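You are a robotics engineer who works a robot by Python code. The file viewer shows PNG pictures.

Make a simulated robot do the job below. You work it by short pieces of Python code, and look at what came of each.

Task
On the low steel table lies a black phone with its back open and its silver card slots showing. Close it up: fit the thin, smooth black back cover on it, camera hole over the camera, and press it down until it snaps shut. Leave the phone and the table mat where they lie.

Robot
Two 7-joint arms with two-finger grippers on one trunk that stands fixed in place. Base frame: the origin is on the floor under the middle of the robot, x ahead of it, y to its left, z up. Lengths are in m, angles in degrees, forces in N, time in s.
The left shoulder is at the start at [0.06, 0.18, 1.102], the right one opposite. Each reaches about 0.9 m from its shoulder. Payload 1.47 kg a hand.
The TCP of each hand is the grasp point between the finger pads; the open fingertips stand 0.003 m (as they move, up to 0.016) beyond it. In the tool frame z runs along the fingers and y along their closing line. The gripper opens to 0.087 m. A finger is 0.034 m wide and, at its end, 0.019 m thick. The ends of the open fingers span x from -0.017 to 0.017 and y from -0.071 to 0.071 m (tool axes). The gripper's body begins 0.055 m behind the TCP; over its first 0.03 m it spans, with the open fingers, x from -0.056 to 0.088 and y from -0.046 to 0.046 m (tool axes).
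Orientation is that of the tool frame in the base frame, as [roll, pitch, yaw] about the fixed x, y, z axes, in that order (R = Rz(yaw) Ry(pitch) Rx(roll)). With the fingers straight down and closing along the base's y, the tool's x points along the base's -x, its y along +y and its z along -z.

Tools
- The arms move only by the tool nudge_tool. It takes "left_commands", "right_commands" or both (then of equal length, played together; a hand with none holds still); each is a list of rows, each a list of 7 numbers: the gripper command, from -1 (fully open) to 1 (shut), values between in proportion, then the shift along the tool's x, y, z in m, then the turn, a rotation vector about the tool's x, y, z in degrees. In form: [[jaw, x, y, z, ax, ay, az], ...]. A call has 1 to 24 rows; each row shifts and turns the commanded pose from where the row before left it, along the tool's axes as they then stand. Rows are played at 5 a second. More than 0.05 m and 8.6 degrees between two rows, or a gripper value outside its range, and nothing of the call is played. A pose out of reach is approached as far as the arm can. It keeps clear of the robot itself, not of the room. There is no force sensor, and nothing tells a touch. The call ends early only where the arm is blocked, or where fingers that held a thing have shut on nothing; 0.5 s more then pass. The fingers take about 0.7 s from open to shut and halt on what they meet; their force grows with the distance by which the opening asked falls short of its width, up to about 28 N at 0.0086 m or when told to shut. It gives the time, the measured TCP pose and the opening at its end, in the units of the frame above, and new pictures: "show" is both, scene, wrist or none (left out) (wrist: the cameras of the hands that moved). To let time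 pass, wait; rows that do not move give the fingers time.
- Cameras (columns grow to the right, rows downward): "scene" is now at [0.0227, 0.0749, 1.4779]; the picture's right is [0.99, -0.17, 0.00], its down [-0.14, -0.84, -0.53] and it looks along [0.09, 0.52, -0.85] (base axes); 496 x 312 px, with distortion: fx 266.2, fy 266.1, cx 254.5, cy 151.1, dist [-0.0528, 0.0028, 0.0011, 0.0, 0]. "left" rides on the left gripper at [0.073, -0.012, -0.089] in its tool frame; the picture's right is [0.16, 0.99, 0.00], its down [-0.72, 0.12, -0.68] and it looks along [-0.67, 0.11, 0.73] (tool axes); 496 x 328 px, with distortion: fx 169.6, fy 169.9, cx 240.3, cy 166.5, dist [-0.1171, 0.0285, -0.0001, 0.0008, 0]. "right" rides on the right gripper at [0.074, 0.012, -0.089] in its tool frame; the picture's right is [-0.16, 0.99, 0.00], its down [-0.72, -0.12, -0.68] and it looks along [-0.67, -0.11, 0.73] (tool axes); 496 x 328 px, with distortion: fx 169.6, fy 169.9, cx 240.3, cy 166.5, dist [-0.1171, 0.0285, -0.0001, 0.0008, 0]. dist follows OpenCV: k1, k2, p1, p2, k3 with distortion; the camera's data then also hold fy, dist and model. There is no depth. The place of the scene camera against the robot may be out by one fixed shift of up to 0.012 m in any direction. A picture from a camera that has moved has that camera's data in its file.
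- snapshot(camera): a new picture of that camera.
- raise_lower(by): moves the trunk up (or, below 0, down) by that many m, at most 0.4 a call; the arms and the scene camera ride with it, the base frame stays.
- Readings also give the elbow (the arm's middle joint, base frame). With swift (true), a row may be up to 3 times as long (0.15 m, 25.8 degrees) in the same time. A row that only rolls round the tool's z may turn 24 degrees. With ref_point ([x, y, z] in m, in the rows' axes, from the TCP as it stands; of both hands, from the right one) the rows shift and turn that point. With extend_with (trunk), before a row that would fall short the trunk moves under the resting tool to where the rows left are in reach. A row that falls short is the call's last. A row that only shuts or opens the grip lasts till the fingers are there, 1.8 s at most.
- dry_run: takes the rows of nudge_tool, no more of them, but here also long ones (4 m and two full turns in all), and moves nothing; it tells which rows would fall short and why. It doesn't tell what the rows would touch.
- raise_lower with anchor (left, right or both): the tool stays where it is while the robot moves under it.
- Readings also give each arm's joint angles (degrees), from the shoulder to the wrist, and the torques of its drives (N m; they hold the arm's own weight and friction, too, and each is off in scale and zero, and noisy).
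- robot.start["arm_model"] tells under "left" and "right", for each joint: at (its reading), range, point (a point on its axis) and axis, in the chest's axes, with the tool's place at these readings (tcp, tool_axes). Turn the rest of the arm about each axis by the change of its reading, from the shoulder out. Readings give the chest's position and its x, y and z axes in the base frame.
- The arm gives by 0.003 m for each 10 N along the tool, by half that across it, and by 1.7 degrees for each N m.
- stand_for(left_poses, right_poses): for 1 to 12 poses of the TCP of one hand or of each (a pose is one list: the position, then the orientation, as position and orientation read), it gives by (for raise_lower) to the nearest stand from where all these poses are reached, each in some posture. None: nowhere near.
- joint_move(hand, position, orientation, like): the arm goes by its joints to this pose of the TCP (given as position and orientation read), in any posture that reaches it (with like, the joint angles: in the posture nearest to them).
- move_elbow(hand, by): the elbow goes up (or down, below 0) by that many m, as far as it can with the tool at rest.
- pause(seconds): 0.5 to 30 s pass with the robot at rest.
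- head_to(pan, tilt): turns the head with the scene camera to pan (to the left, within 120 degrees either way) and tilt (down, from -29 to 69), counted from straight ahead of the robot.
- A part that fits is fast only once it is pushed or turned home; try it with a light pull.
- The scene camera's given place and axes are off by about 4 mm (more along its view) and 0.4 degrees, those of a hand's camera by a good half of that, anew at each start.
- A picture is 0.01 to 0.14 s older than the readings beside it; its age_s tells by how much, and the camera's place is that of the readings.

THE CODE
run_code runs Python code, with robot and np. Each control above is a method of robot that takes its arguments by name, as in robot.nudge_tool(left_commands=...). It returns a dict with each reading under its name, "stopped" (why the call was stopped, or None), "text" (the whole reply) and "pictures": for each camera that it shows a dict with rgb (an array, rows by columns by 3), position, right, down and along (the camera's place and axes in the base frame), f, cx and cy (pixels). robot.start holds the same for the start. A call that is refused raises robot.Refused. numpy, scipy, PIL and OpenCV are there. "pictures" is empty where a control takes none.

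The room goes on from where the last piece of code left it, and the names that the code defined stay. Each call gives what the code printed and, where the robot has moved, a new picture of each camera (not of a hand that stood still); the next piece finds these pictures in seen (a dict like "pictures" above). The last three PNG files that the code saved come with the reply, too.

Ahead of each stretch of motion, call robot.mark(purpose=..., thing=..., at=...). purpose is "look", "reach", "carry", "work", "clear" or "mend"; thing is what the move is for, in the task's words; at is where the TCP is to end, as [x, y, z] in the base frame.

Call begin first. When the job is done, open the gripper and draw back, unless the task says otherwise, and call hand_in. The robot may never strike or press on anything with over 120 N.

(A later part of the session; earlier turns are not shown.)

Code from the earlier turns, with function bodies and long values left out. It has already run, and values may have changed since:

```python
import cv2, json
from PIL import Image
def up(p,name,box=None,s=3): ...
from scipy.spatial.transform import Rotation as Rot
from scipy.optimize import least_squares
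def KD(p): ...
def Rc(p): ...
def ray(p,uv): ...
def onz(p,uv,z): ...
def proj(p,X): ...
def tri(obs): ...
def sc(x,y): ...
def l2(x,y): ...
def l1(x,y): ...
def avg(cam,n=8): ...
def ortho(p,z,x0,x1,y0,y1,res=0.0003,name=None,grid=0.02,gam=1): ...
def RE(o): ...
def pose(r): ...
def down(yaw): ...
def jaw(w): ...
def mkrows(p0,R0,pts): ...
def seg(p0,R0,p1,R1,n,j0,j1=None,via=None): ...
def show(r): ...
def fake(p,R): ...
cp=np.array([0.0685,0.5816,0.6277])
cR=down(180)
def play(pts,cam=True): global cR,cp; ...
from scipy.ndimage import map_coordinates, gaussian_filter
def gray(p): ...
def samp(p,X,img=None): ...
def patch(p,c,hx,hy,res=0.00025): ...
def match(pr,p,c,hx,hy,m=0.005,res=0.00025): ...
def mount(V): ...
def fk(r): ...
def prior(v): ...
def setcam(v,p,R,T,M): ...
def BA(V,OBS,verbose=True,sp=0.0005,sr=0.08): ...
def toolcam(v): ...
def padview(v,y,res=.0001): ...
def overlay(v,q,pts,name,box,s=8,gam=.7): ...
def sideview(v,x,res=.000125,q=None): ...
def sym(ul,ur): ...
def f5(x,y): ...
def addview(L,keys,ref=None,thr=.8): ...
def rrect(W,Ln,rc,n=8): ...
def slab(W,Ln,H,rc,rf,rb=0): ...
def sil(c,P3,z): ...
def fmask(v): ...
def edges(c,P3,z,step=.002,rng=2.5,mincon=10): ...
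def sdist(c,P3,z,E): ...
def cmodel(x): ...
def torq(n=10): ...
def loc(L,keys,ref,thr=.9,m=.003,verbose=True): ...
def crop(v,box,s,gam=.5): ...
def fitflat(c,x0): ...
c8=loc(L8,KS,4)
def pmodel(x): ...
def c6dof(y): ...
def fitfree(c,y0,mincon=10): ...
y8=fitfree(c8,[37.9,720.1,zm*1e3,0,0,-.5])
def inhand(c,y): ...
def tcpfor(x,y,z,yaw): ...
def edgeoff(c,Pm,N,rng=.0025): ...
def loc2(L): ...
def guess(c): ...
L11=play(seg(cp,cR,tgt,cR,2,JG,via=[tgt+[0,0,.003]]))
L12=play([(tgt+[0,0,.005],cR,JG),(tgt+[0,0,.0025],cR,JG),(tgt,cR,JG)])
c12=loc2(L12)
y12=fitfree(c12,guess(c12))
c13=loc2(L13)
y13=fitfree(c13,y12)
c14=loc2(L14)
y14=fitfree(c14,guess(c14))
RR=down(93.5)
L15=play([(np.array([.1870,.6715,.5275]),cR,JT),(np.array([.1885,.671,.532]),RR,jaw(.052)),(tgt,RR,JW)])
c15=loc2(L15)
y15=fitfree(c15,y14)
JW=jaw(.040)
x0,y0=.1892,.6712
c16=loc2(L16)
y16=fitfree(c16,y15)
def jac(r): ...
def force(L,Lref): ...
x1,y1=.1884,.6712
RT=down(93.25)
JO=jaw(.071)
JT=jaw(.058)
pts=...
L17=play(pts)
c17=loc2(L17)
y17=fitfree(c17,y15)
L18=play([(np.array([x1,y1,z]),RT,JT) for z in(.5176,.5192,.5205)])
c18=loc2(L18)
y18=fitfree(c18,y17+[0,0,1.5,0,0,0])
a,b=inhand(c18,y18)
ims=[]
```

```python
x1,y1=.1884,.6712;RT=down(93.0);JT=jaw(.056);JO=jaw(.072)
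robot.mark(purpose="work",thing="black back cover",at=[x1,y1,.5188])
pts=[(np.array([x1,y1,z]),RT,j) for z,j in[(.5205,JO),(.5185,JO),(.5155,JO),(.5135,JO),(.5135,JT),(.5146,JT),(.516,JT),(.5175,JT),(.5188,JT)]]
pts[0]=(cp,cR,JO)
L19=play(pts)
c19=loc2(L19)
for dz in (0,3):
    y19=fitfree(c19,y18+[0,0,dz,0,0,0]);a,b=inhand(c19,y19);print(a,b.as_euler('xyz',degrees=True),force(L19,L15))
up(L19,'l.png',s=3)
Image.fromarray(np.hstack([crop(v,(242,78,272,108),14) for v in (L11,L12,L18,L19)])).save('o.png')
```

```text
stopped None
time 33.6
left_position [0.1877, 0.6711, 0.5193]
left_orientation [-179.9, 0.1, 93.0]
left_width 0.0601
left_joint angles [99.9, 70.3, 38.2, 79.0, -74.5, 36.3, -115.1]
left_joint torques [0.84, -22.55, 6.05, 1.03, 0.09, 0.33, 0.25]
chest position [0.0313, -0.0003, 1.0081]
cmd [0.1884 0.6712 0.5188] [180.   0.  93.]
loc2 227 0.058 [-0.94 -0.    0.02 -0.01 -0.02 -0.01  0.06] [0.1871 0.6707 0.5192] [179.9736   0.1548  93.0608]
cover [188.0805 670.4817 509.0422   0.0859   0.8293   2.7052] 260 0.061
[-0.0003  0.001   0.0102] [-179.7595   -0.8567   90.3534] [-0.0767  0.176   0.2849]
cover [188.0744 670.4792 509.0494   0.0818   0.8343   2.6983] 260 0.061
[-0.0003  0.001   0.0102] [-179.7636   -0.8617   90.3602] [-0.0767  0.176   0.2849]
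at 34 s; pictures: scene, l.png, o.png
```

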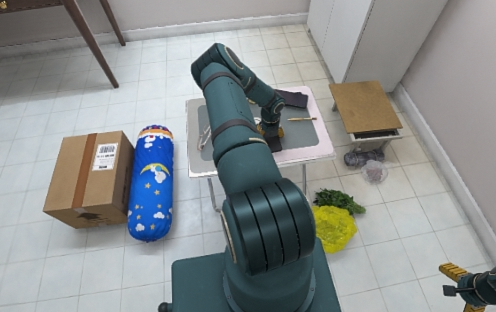

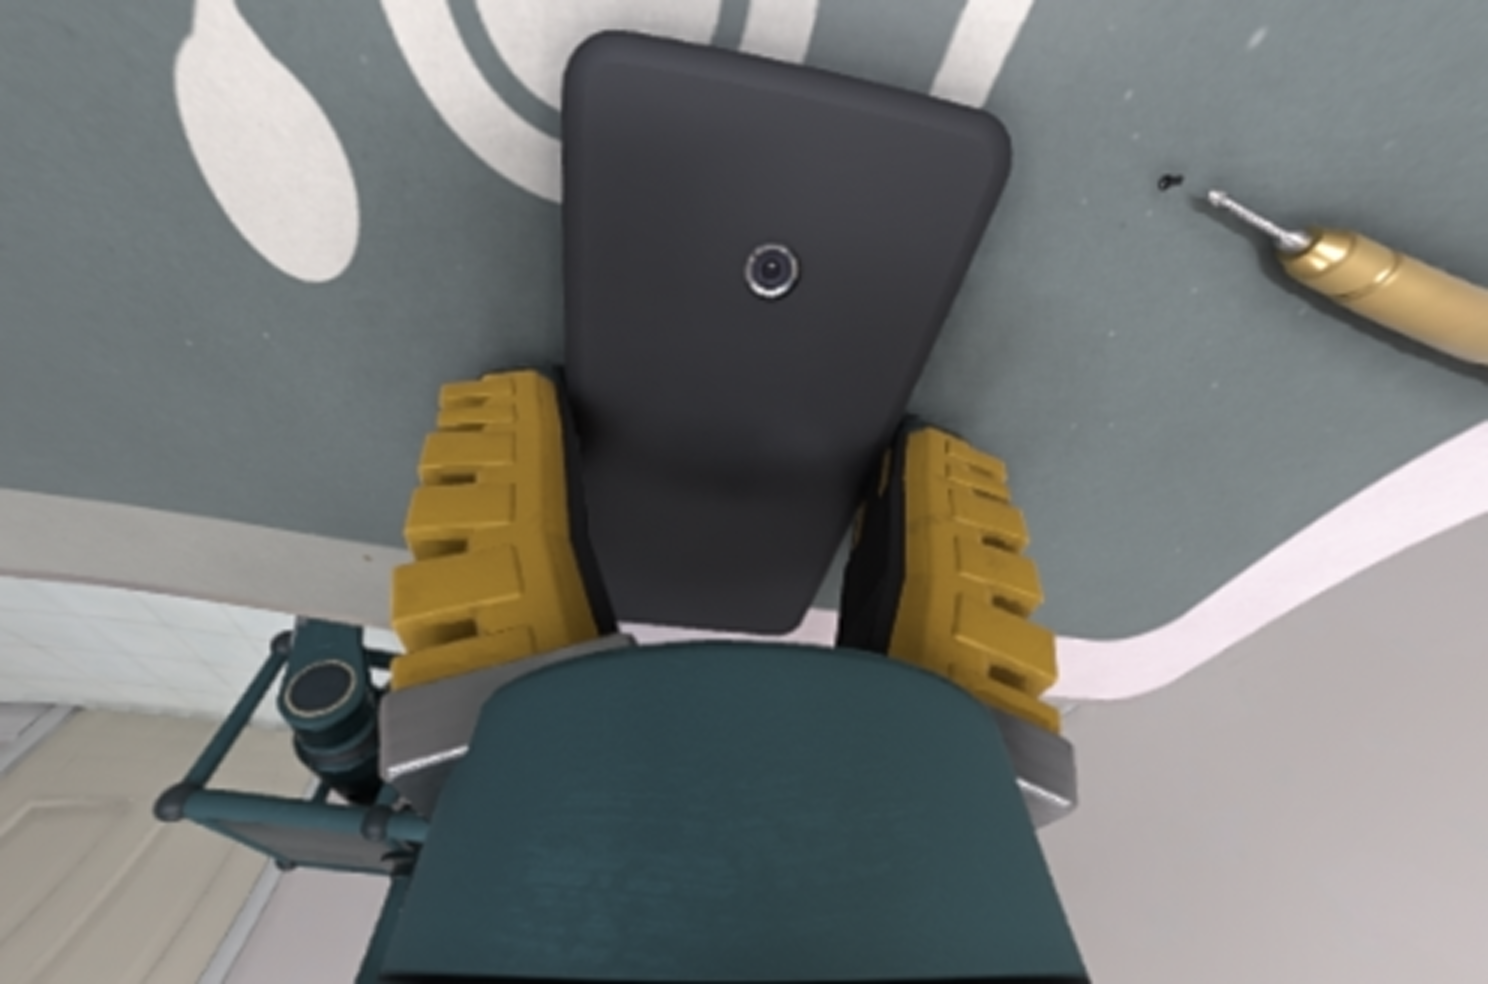

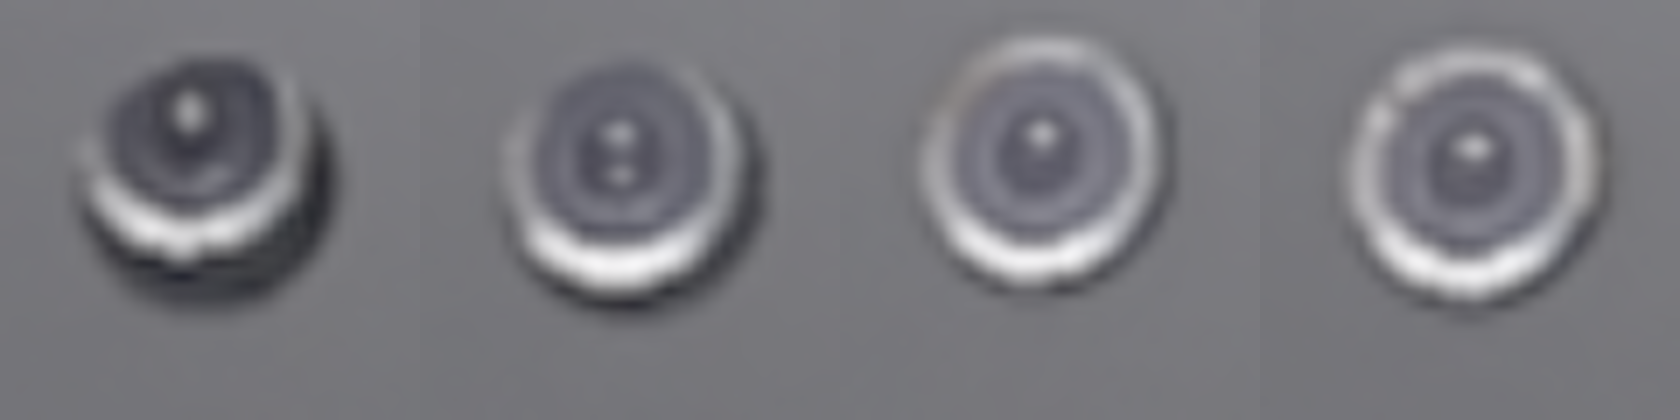

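```python
def lens(c,c0,z=.5128):
    c0=np.array(c0[:2]);g=gaussian_filter(gray(c),.4)
    for it in range(3):
        a=np.radians(np.arange(0,360,5));rr=np.arange(.0026,.0052,.00005);U=np.c_[np.cos(a),np.sin(a)]
        S=c0+U[:,None,:]*rr[None,:,None];I=np.log(samp(c,np.c_[S.reshape(-1,2),np.full(S.size//2,z)],g).reshape(S.shape[:2]).clip(5))
        D=I[:,10:]-I[:,:-10];r=rr[5:-5][D.argmax(1)];ok=D.max(1)>.1;Q=(c0+U*r[:,None])[ok]*1e3
        s=least_squares(lambda x:np.linalg.norm(Q-x[:2],axis=1)-x[2],np.r_[c0*1e3,3.8],loss='soft_l1',f_scale=.1);c0=s.x[:2]*1e-3
    return s.x,ok.sum()
def rel(nm,c,y):
    z=y[2]*1e-3;eu=edges(c,c6dof(y),z,step=.001);e=onz(c,eu,z);l=Rot.from_euler('z',-y[5],degrees=True).apply(e-y[:3]*1e-3)
    k=(l[:,1]>.025)|(l[:,1]<-.05);e=e[k];l=l[k];w=np.where(l[:,1]<-.07,.4,1)
    f=lambda d:np.r_[y[:3]+d[:3]-10,0,0,y[5]+d[3]-10]
    s2=least_squares(lambda d:w*sdist(c,c6dof(f(d)),z,e)*1e3,np.full(4,10.),loss='soft_l1',f_scale=.1,diff_step=1e-4);yy=f(s2.x);Rz=Rot.from_euler('z',yy[5],degrees=True)
    x,n=lens(c,(yy[:3]+Rz.apply([.7,43.5,0]))*1e-3)
    print(nm,'cover',yy[[0,1,2,5]].round(2),'lens',x.round(2),n,'lens in cover',Rz.inv().apply(np.r_[x[:2]-yy[:2],0])[:2].round(2))
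for a in (('12',c12,y12),('13',c13,y13),('14',c14,y14),('15',c15,y15),('16',c16,y16),('17',c17,y17),('18',c18,y18),('19',c19,y19)): rel(*a)
```

```text
12 cover [186.73 670.91 510.18   3.47] lens [184.62 714.79   3.54] 72 lens in cover [ 0.54 43.93]
13 cover [186.83 671.41 509.46   3.39] lens [184.99 714.96   3.51] 72 lens in cover [ 0.74 43.58]
14 cover [188.83 670.65 508.73   3.34] lens [186.82 714.08   3.53] 67 lens in cover [ 0.53 43.47]
15 cover [188.47 670.6  508.78   3.21] lens [186.85 714.06   3.48] 72 lens in cover [ 0.81 43.48]
16 cover [188.55 670.75 508.67   3.2 ] lens [186.89 714.23   3.49] 72 lens in cover [ 0.78 43.51]
17 cover [187.85 670.41 508.83   3.19] lens [186.29 713.84   3.54] 72 lens in cover [ 0.86 43.45]
18 cover [187.91 671.13 508.84   2.73] lens [186.68 714.55   3.56] 72 lens in cover [ 0.84 43.43]
19 cover [187.93 670.47 508.92   2.66] lens [186.87 713.88   3.54] 72 lens in cover [ 0.97 43.41]
at 34 s; pictures: none, as the robot has not moved
```

```python
JT=jaw(.0593)
robot.mark(purpose="work",thing="black back cover",at=[x1,y1,.5213])
L20=play([(np.array([x1,y1,z]),RT,JT) for z in(.5188,.520,.5213)])
c20=loc2(L20);y20=fitfree(c20,y19+[0,0,1,0,0,0]);a,b=inhand(c20,y20);print(a,b.as_euler('xyz',degrees=True),force(L20,L15));rel('20',c20,y20)
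Image.fromarray(np.hstack([crop(v,(242,76,272,106),14) for v in (L12,L18,L19,L20)])).save('o.png')
```

```text
stopped None
time 34.9
left_position [0.1886, 0.6711, 0.5223]
left_orientation [180.0, 0.1, 93.0]
left_width 0.061
left_joint angles [100.0, 69.9, 38.3, 79.4, -74.4, 36.3, -115.1]
left_joint torques [0.5, -21.88, 5.79, 1.35, 0.21, 0.31, 0.22]
chest position [0.0313, -0.0003, 1.0081]
cmd [0.1884 0.6712 0.5213] [180.   0.  93.]
loc2 225 0.067 [-1.55 -0.09 -0.44  0.03 -0.01  0.05  0.05] [0.1871 0.671  0.5219] [179.9226   0.1298  93.086 ]
cover [188.0325 670.5865 508.8698   0.0256   0.0715   2.6878] 298 0.067
[-0.0004  0.0009  0.013 ] [-179.8452   -0.1498   90.3981] [ 0.2594 -0.2505 -0.8159]
20 cover [188.05 670.59 508.83   2.71] lens [186.81 714.07   3.53] 72 lens in cover [ 0.82 43.49]
at 35 s; pictures: scene, o.png
```

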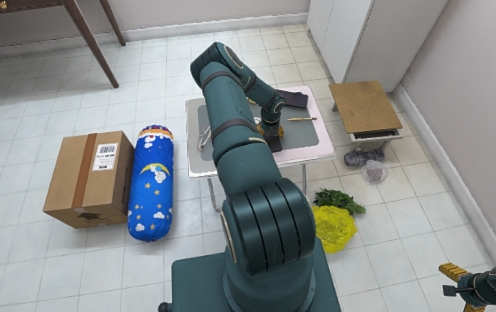

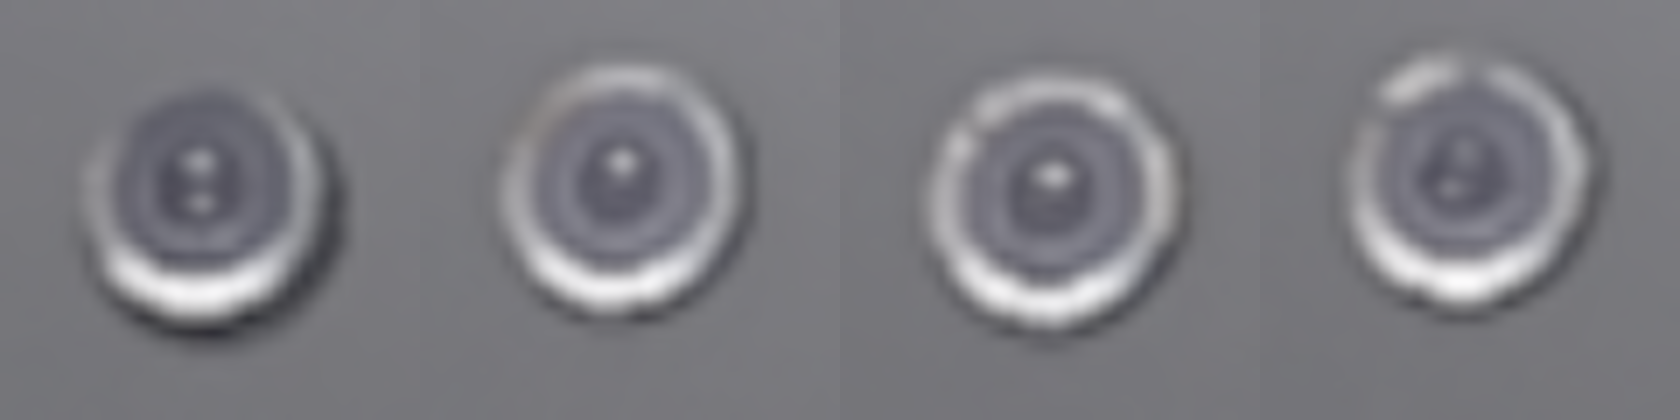

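```python
tgt=[.125,.665,.615]
robot.mark(purpose="clear",thing="phone",at=tgt)
L21=play([(cp,cR,jaw(.075))]+seg(cp,cR,tgt,cR,7,jaw(.078),-1,via=[[x1,y1,.585]]))
c21=loc2(L21)
up(L21,'l.png',s=3)
S1=avg('scene');up(S1,'s.png',(170,70,350,190),s=8)
ortho(c21,.5133,0.13,0.245,0.585,0.76,res=.0002,gam=.55,grid=.01,name='o.png');
```

```text
stopped None
time 37.3
left_position [0.1253, 0.6633, 0.6153]
left_orientation [-179.9, 0.1, 93.0]
left_width 0.0863
left_joint angles [111.4, 55.9, 42.0, 95.0, -70.7, 35.5, -118.2]
left_joint torques [1.12, -20.56, 6.54, 0.47, 0.26, 0.31, 0.2]
chest position [0.0297, 0.0, 1.0075]
cmd [0.125 0.665 0.615] [180.   0.  93.]
loc2 328 0.063 [ 0.38 -0.16 -0.32 -0.03 -0.08  0.05  0.03] [0.1253 0.6636 0.6147] [179.9769   0.1232  93.062 ]
at 37 s; pictures: scene, left, l.png, s.png, o.png
```

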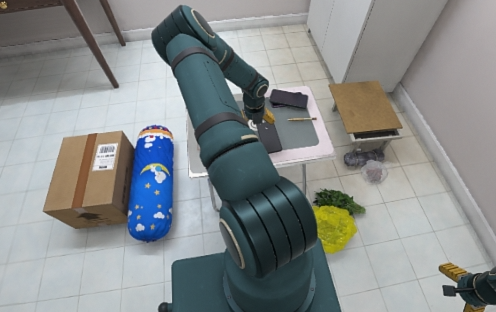

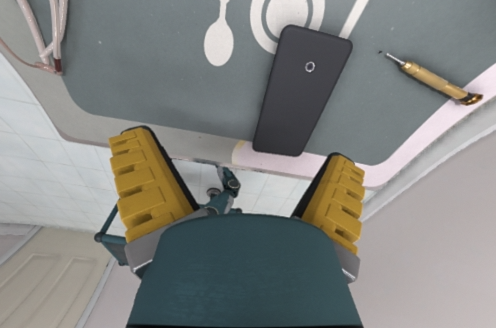

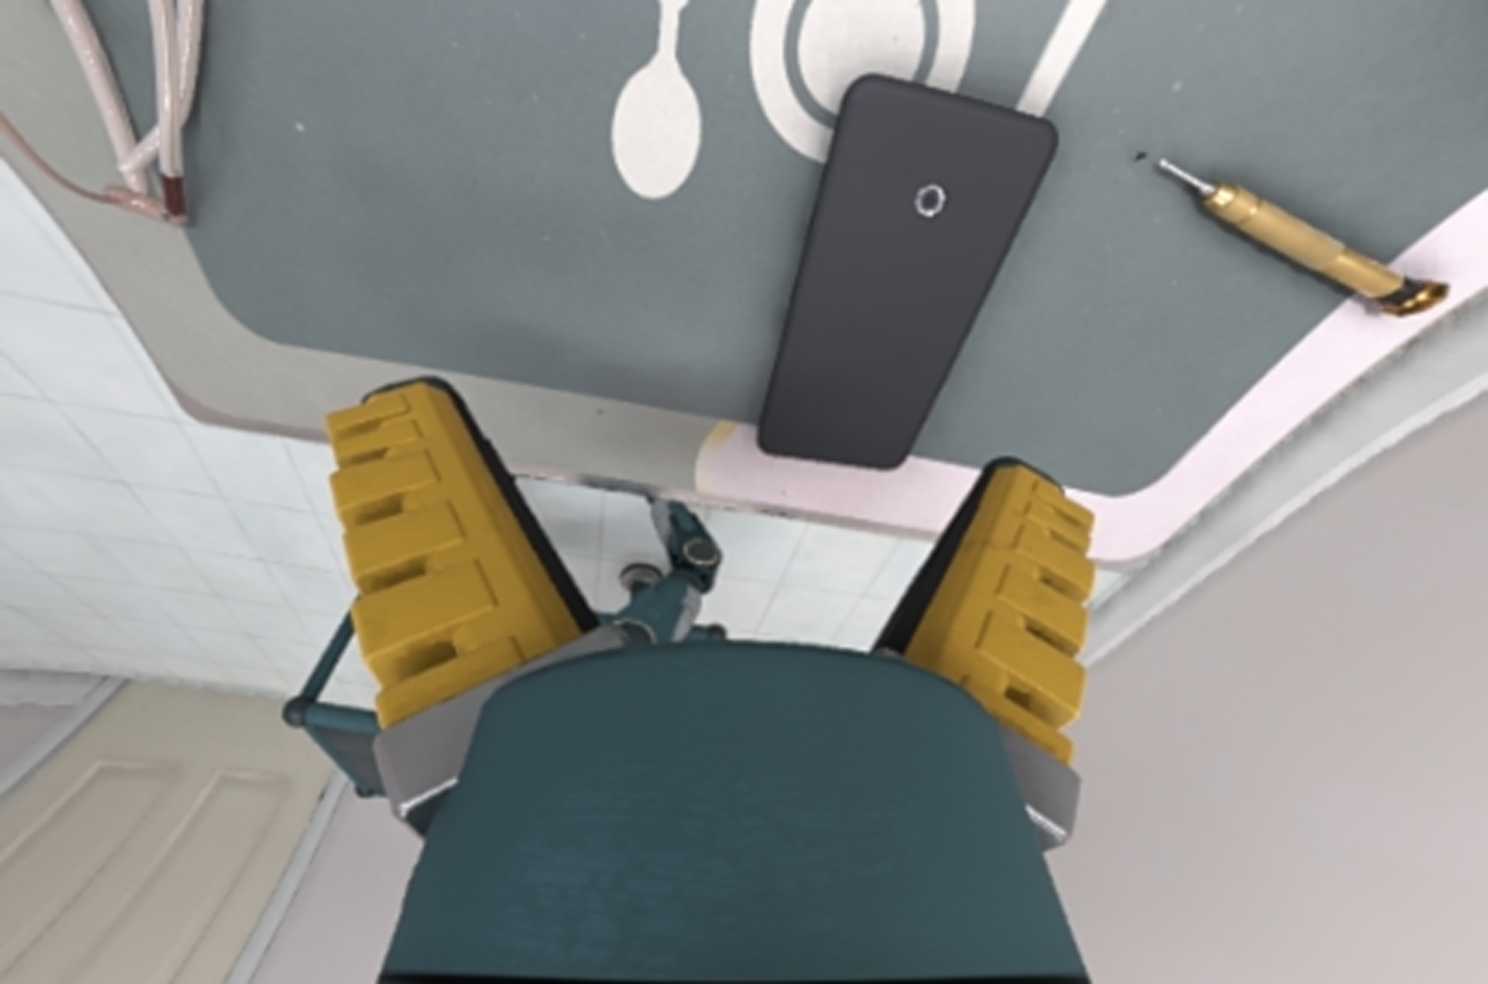

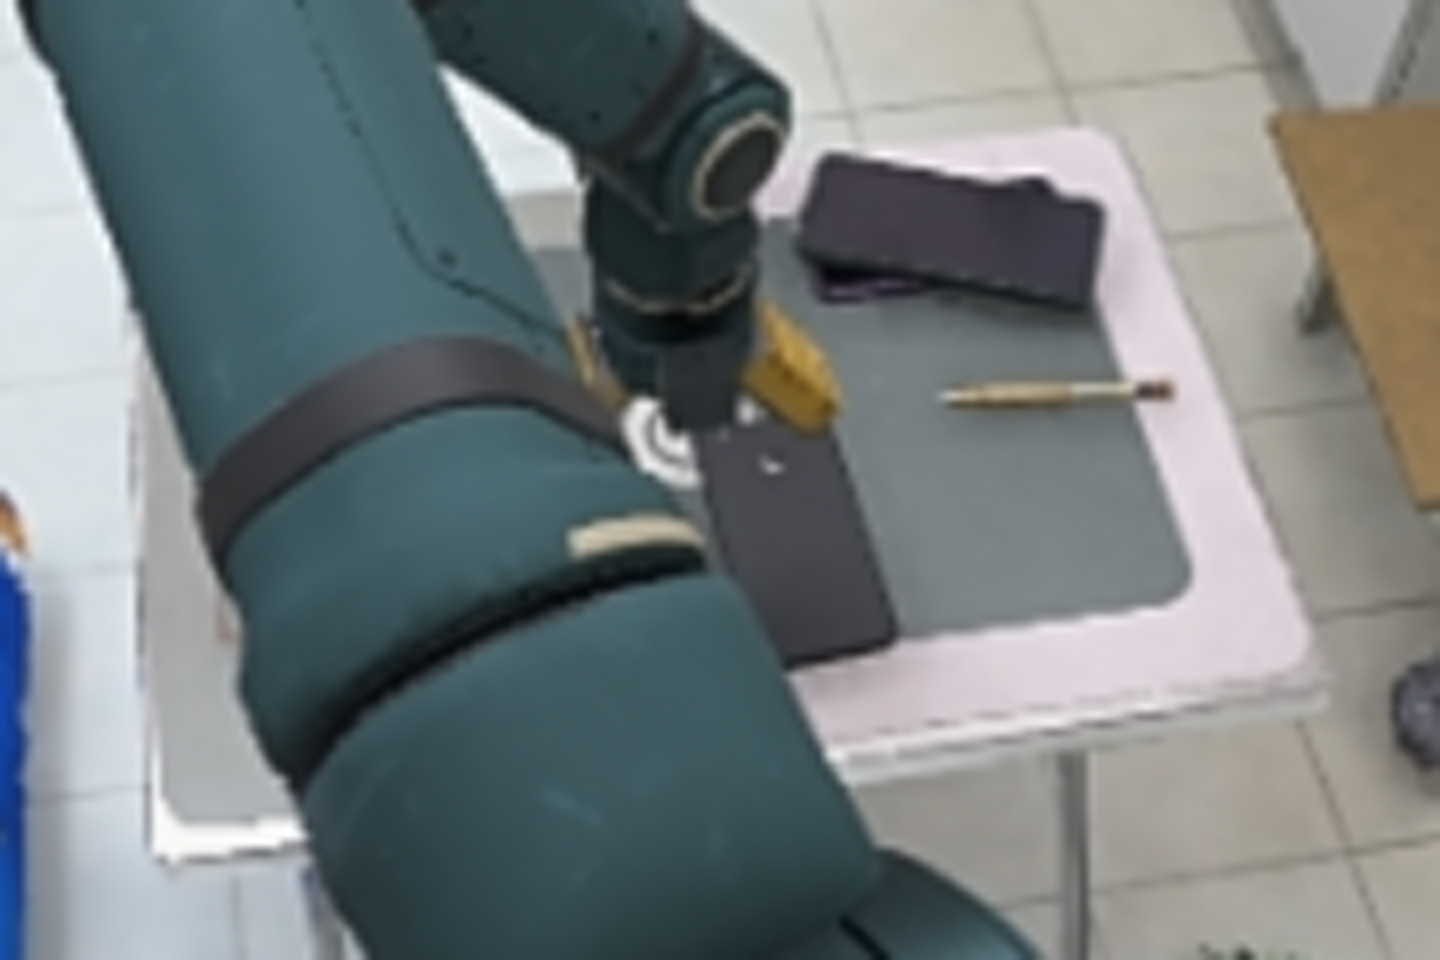

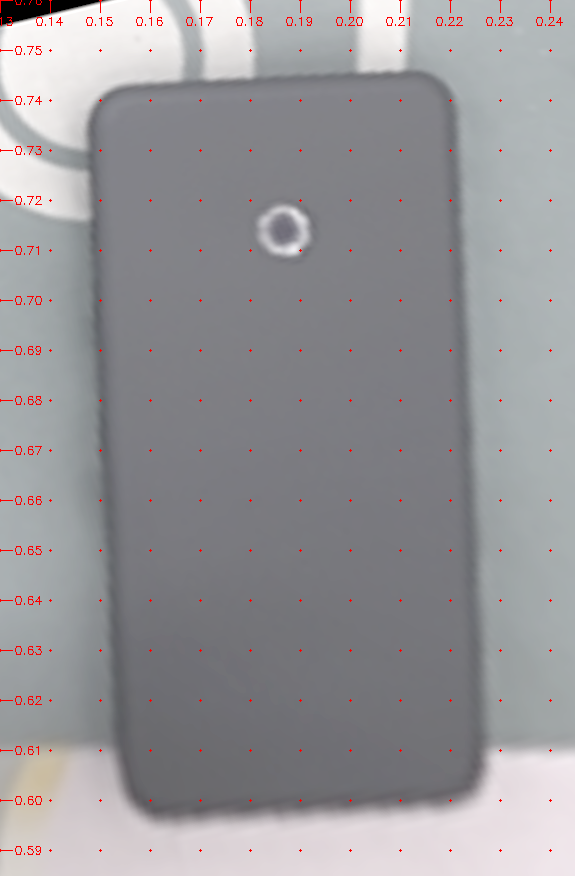

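Request:
hand_in()

```text
Handed in.
```

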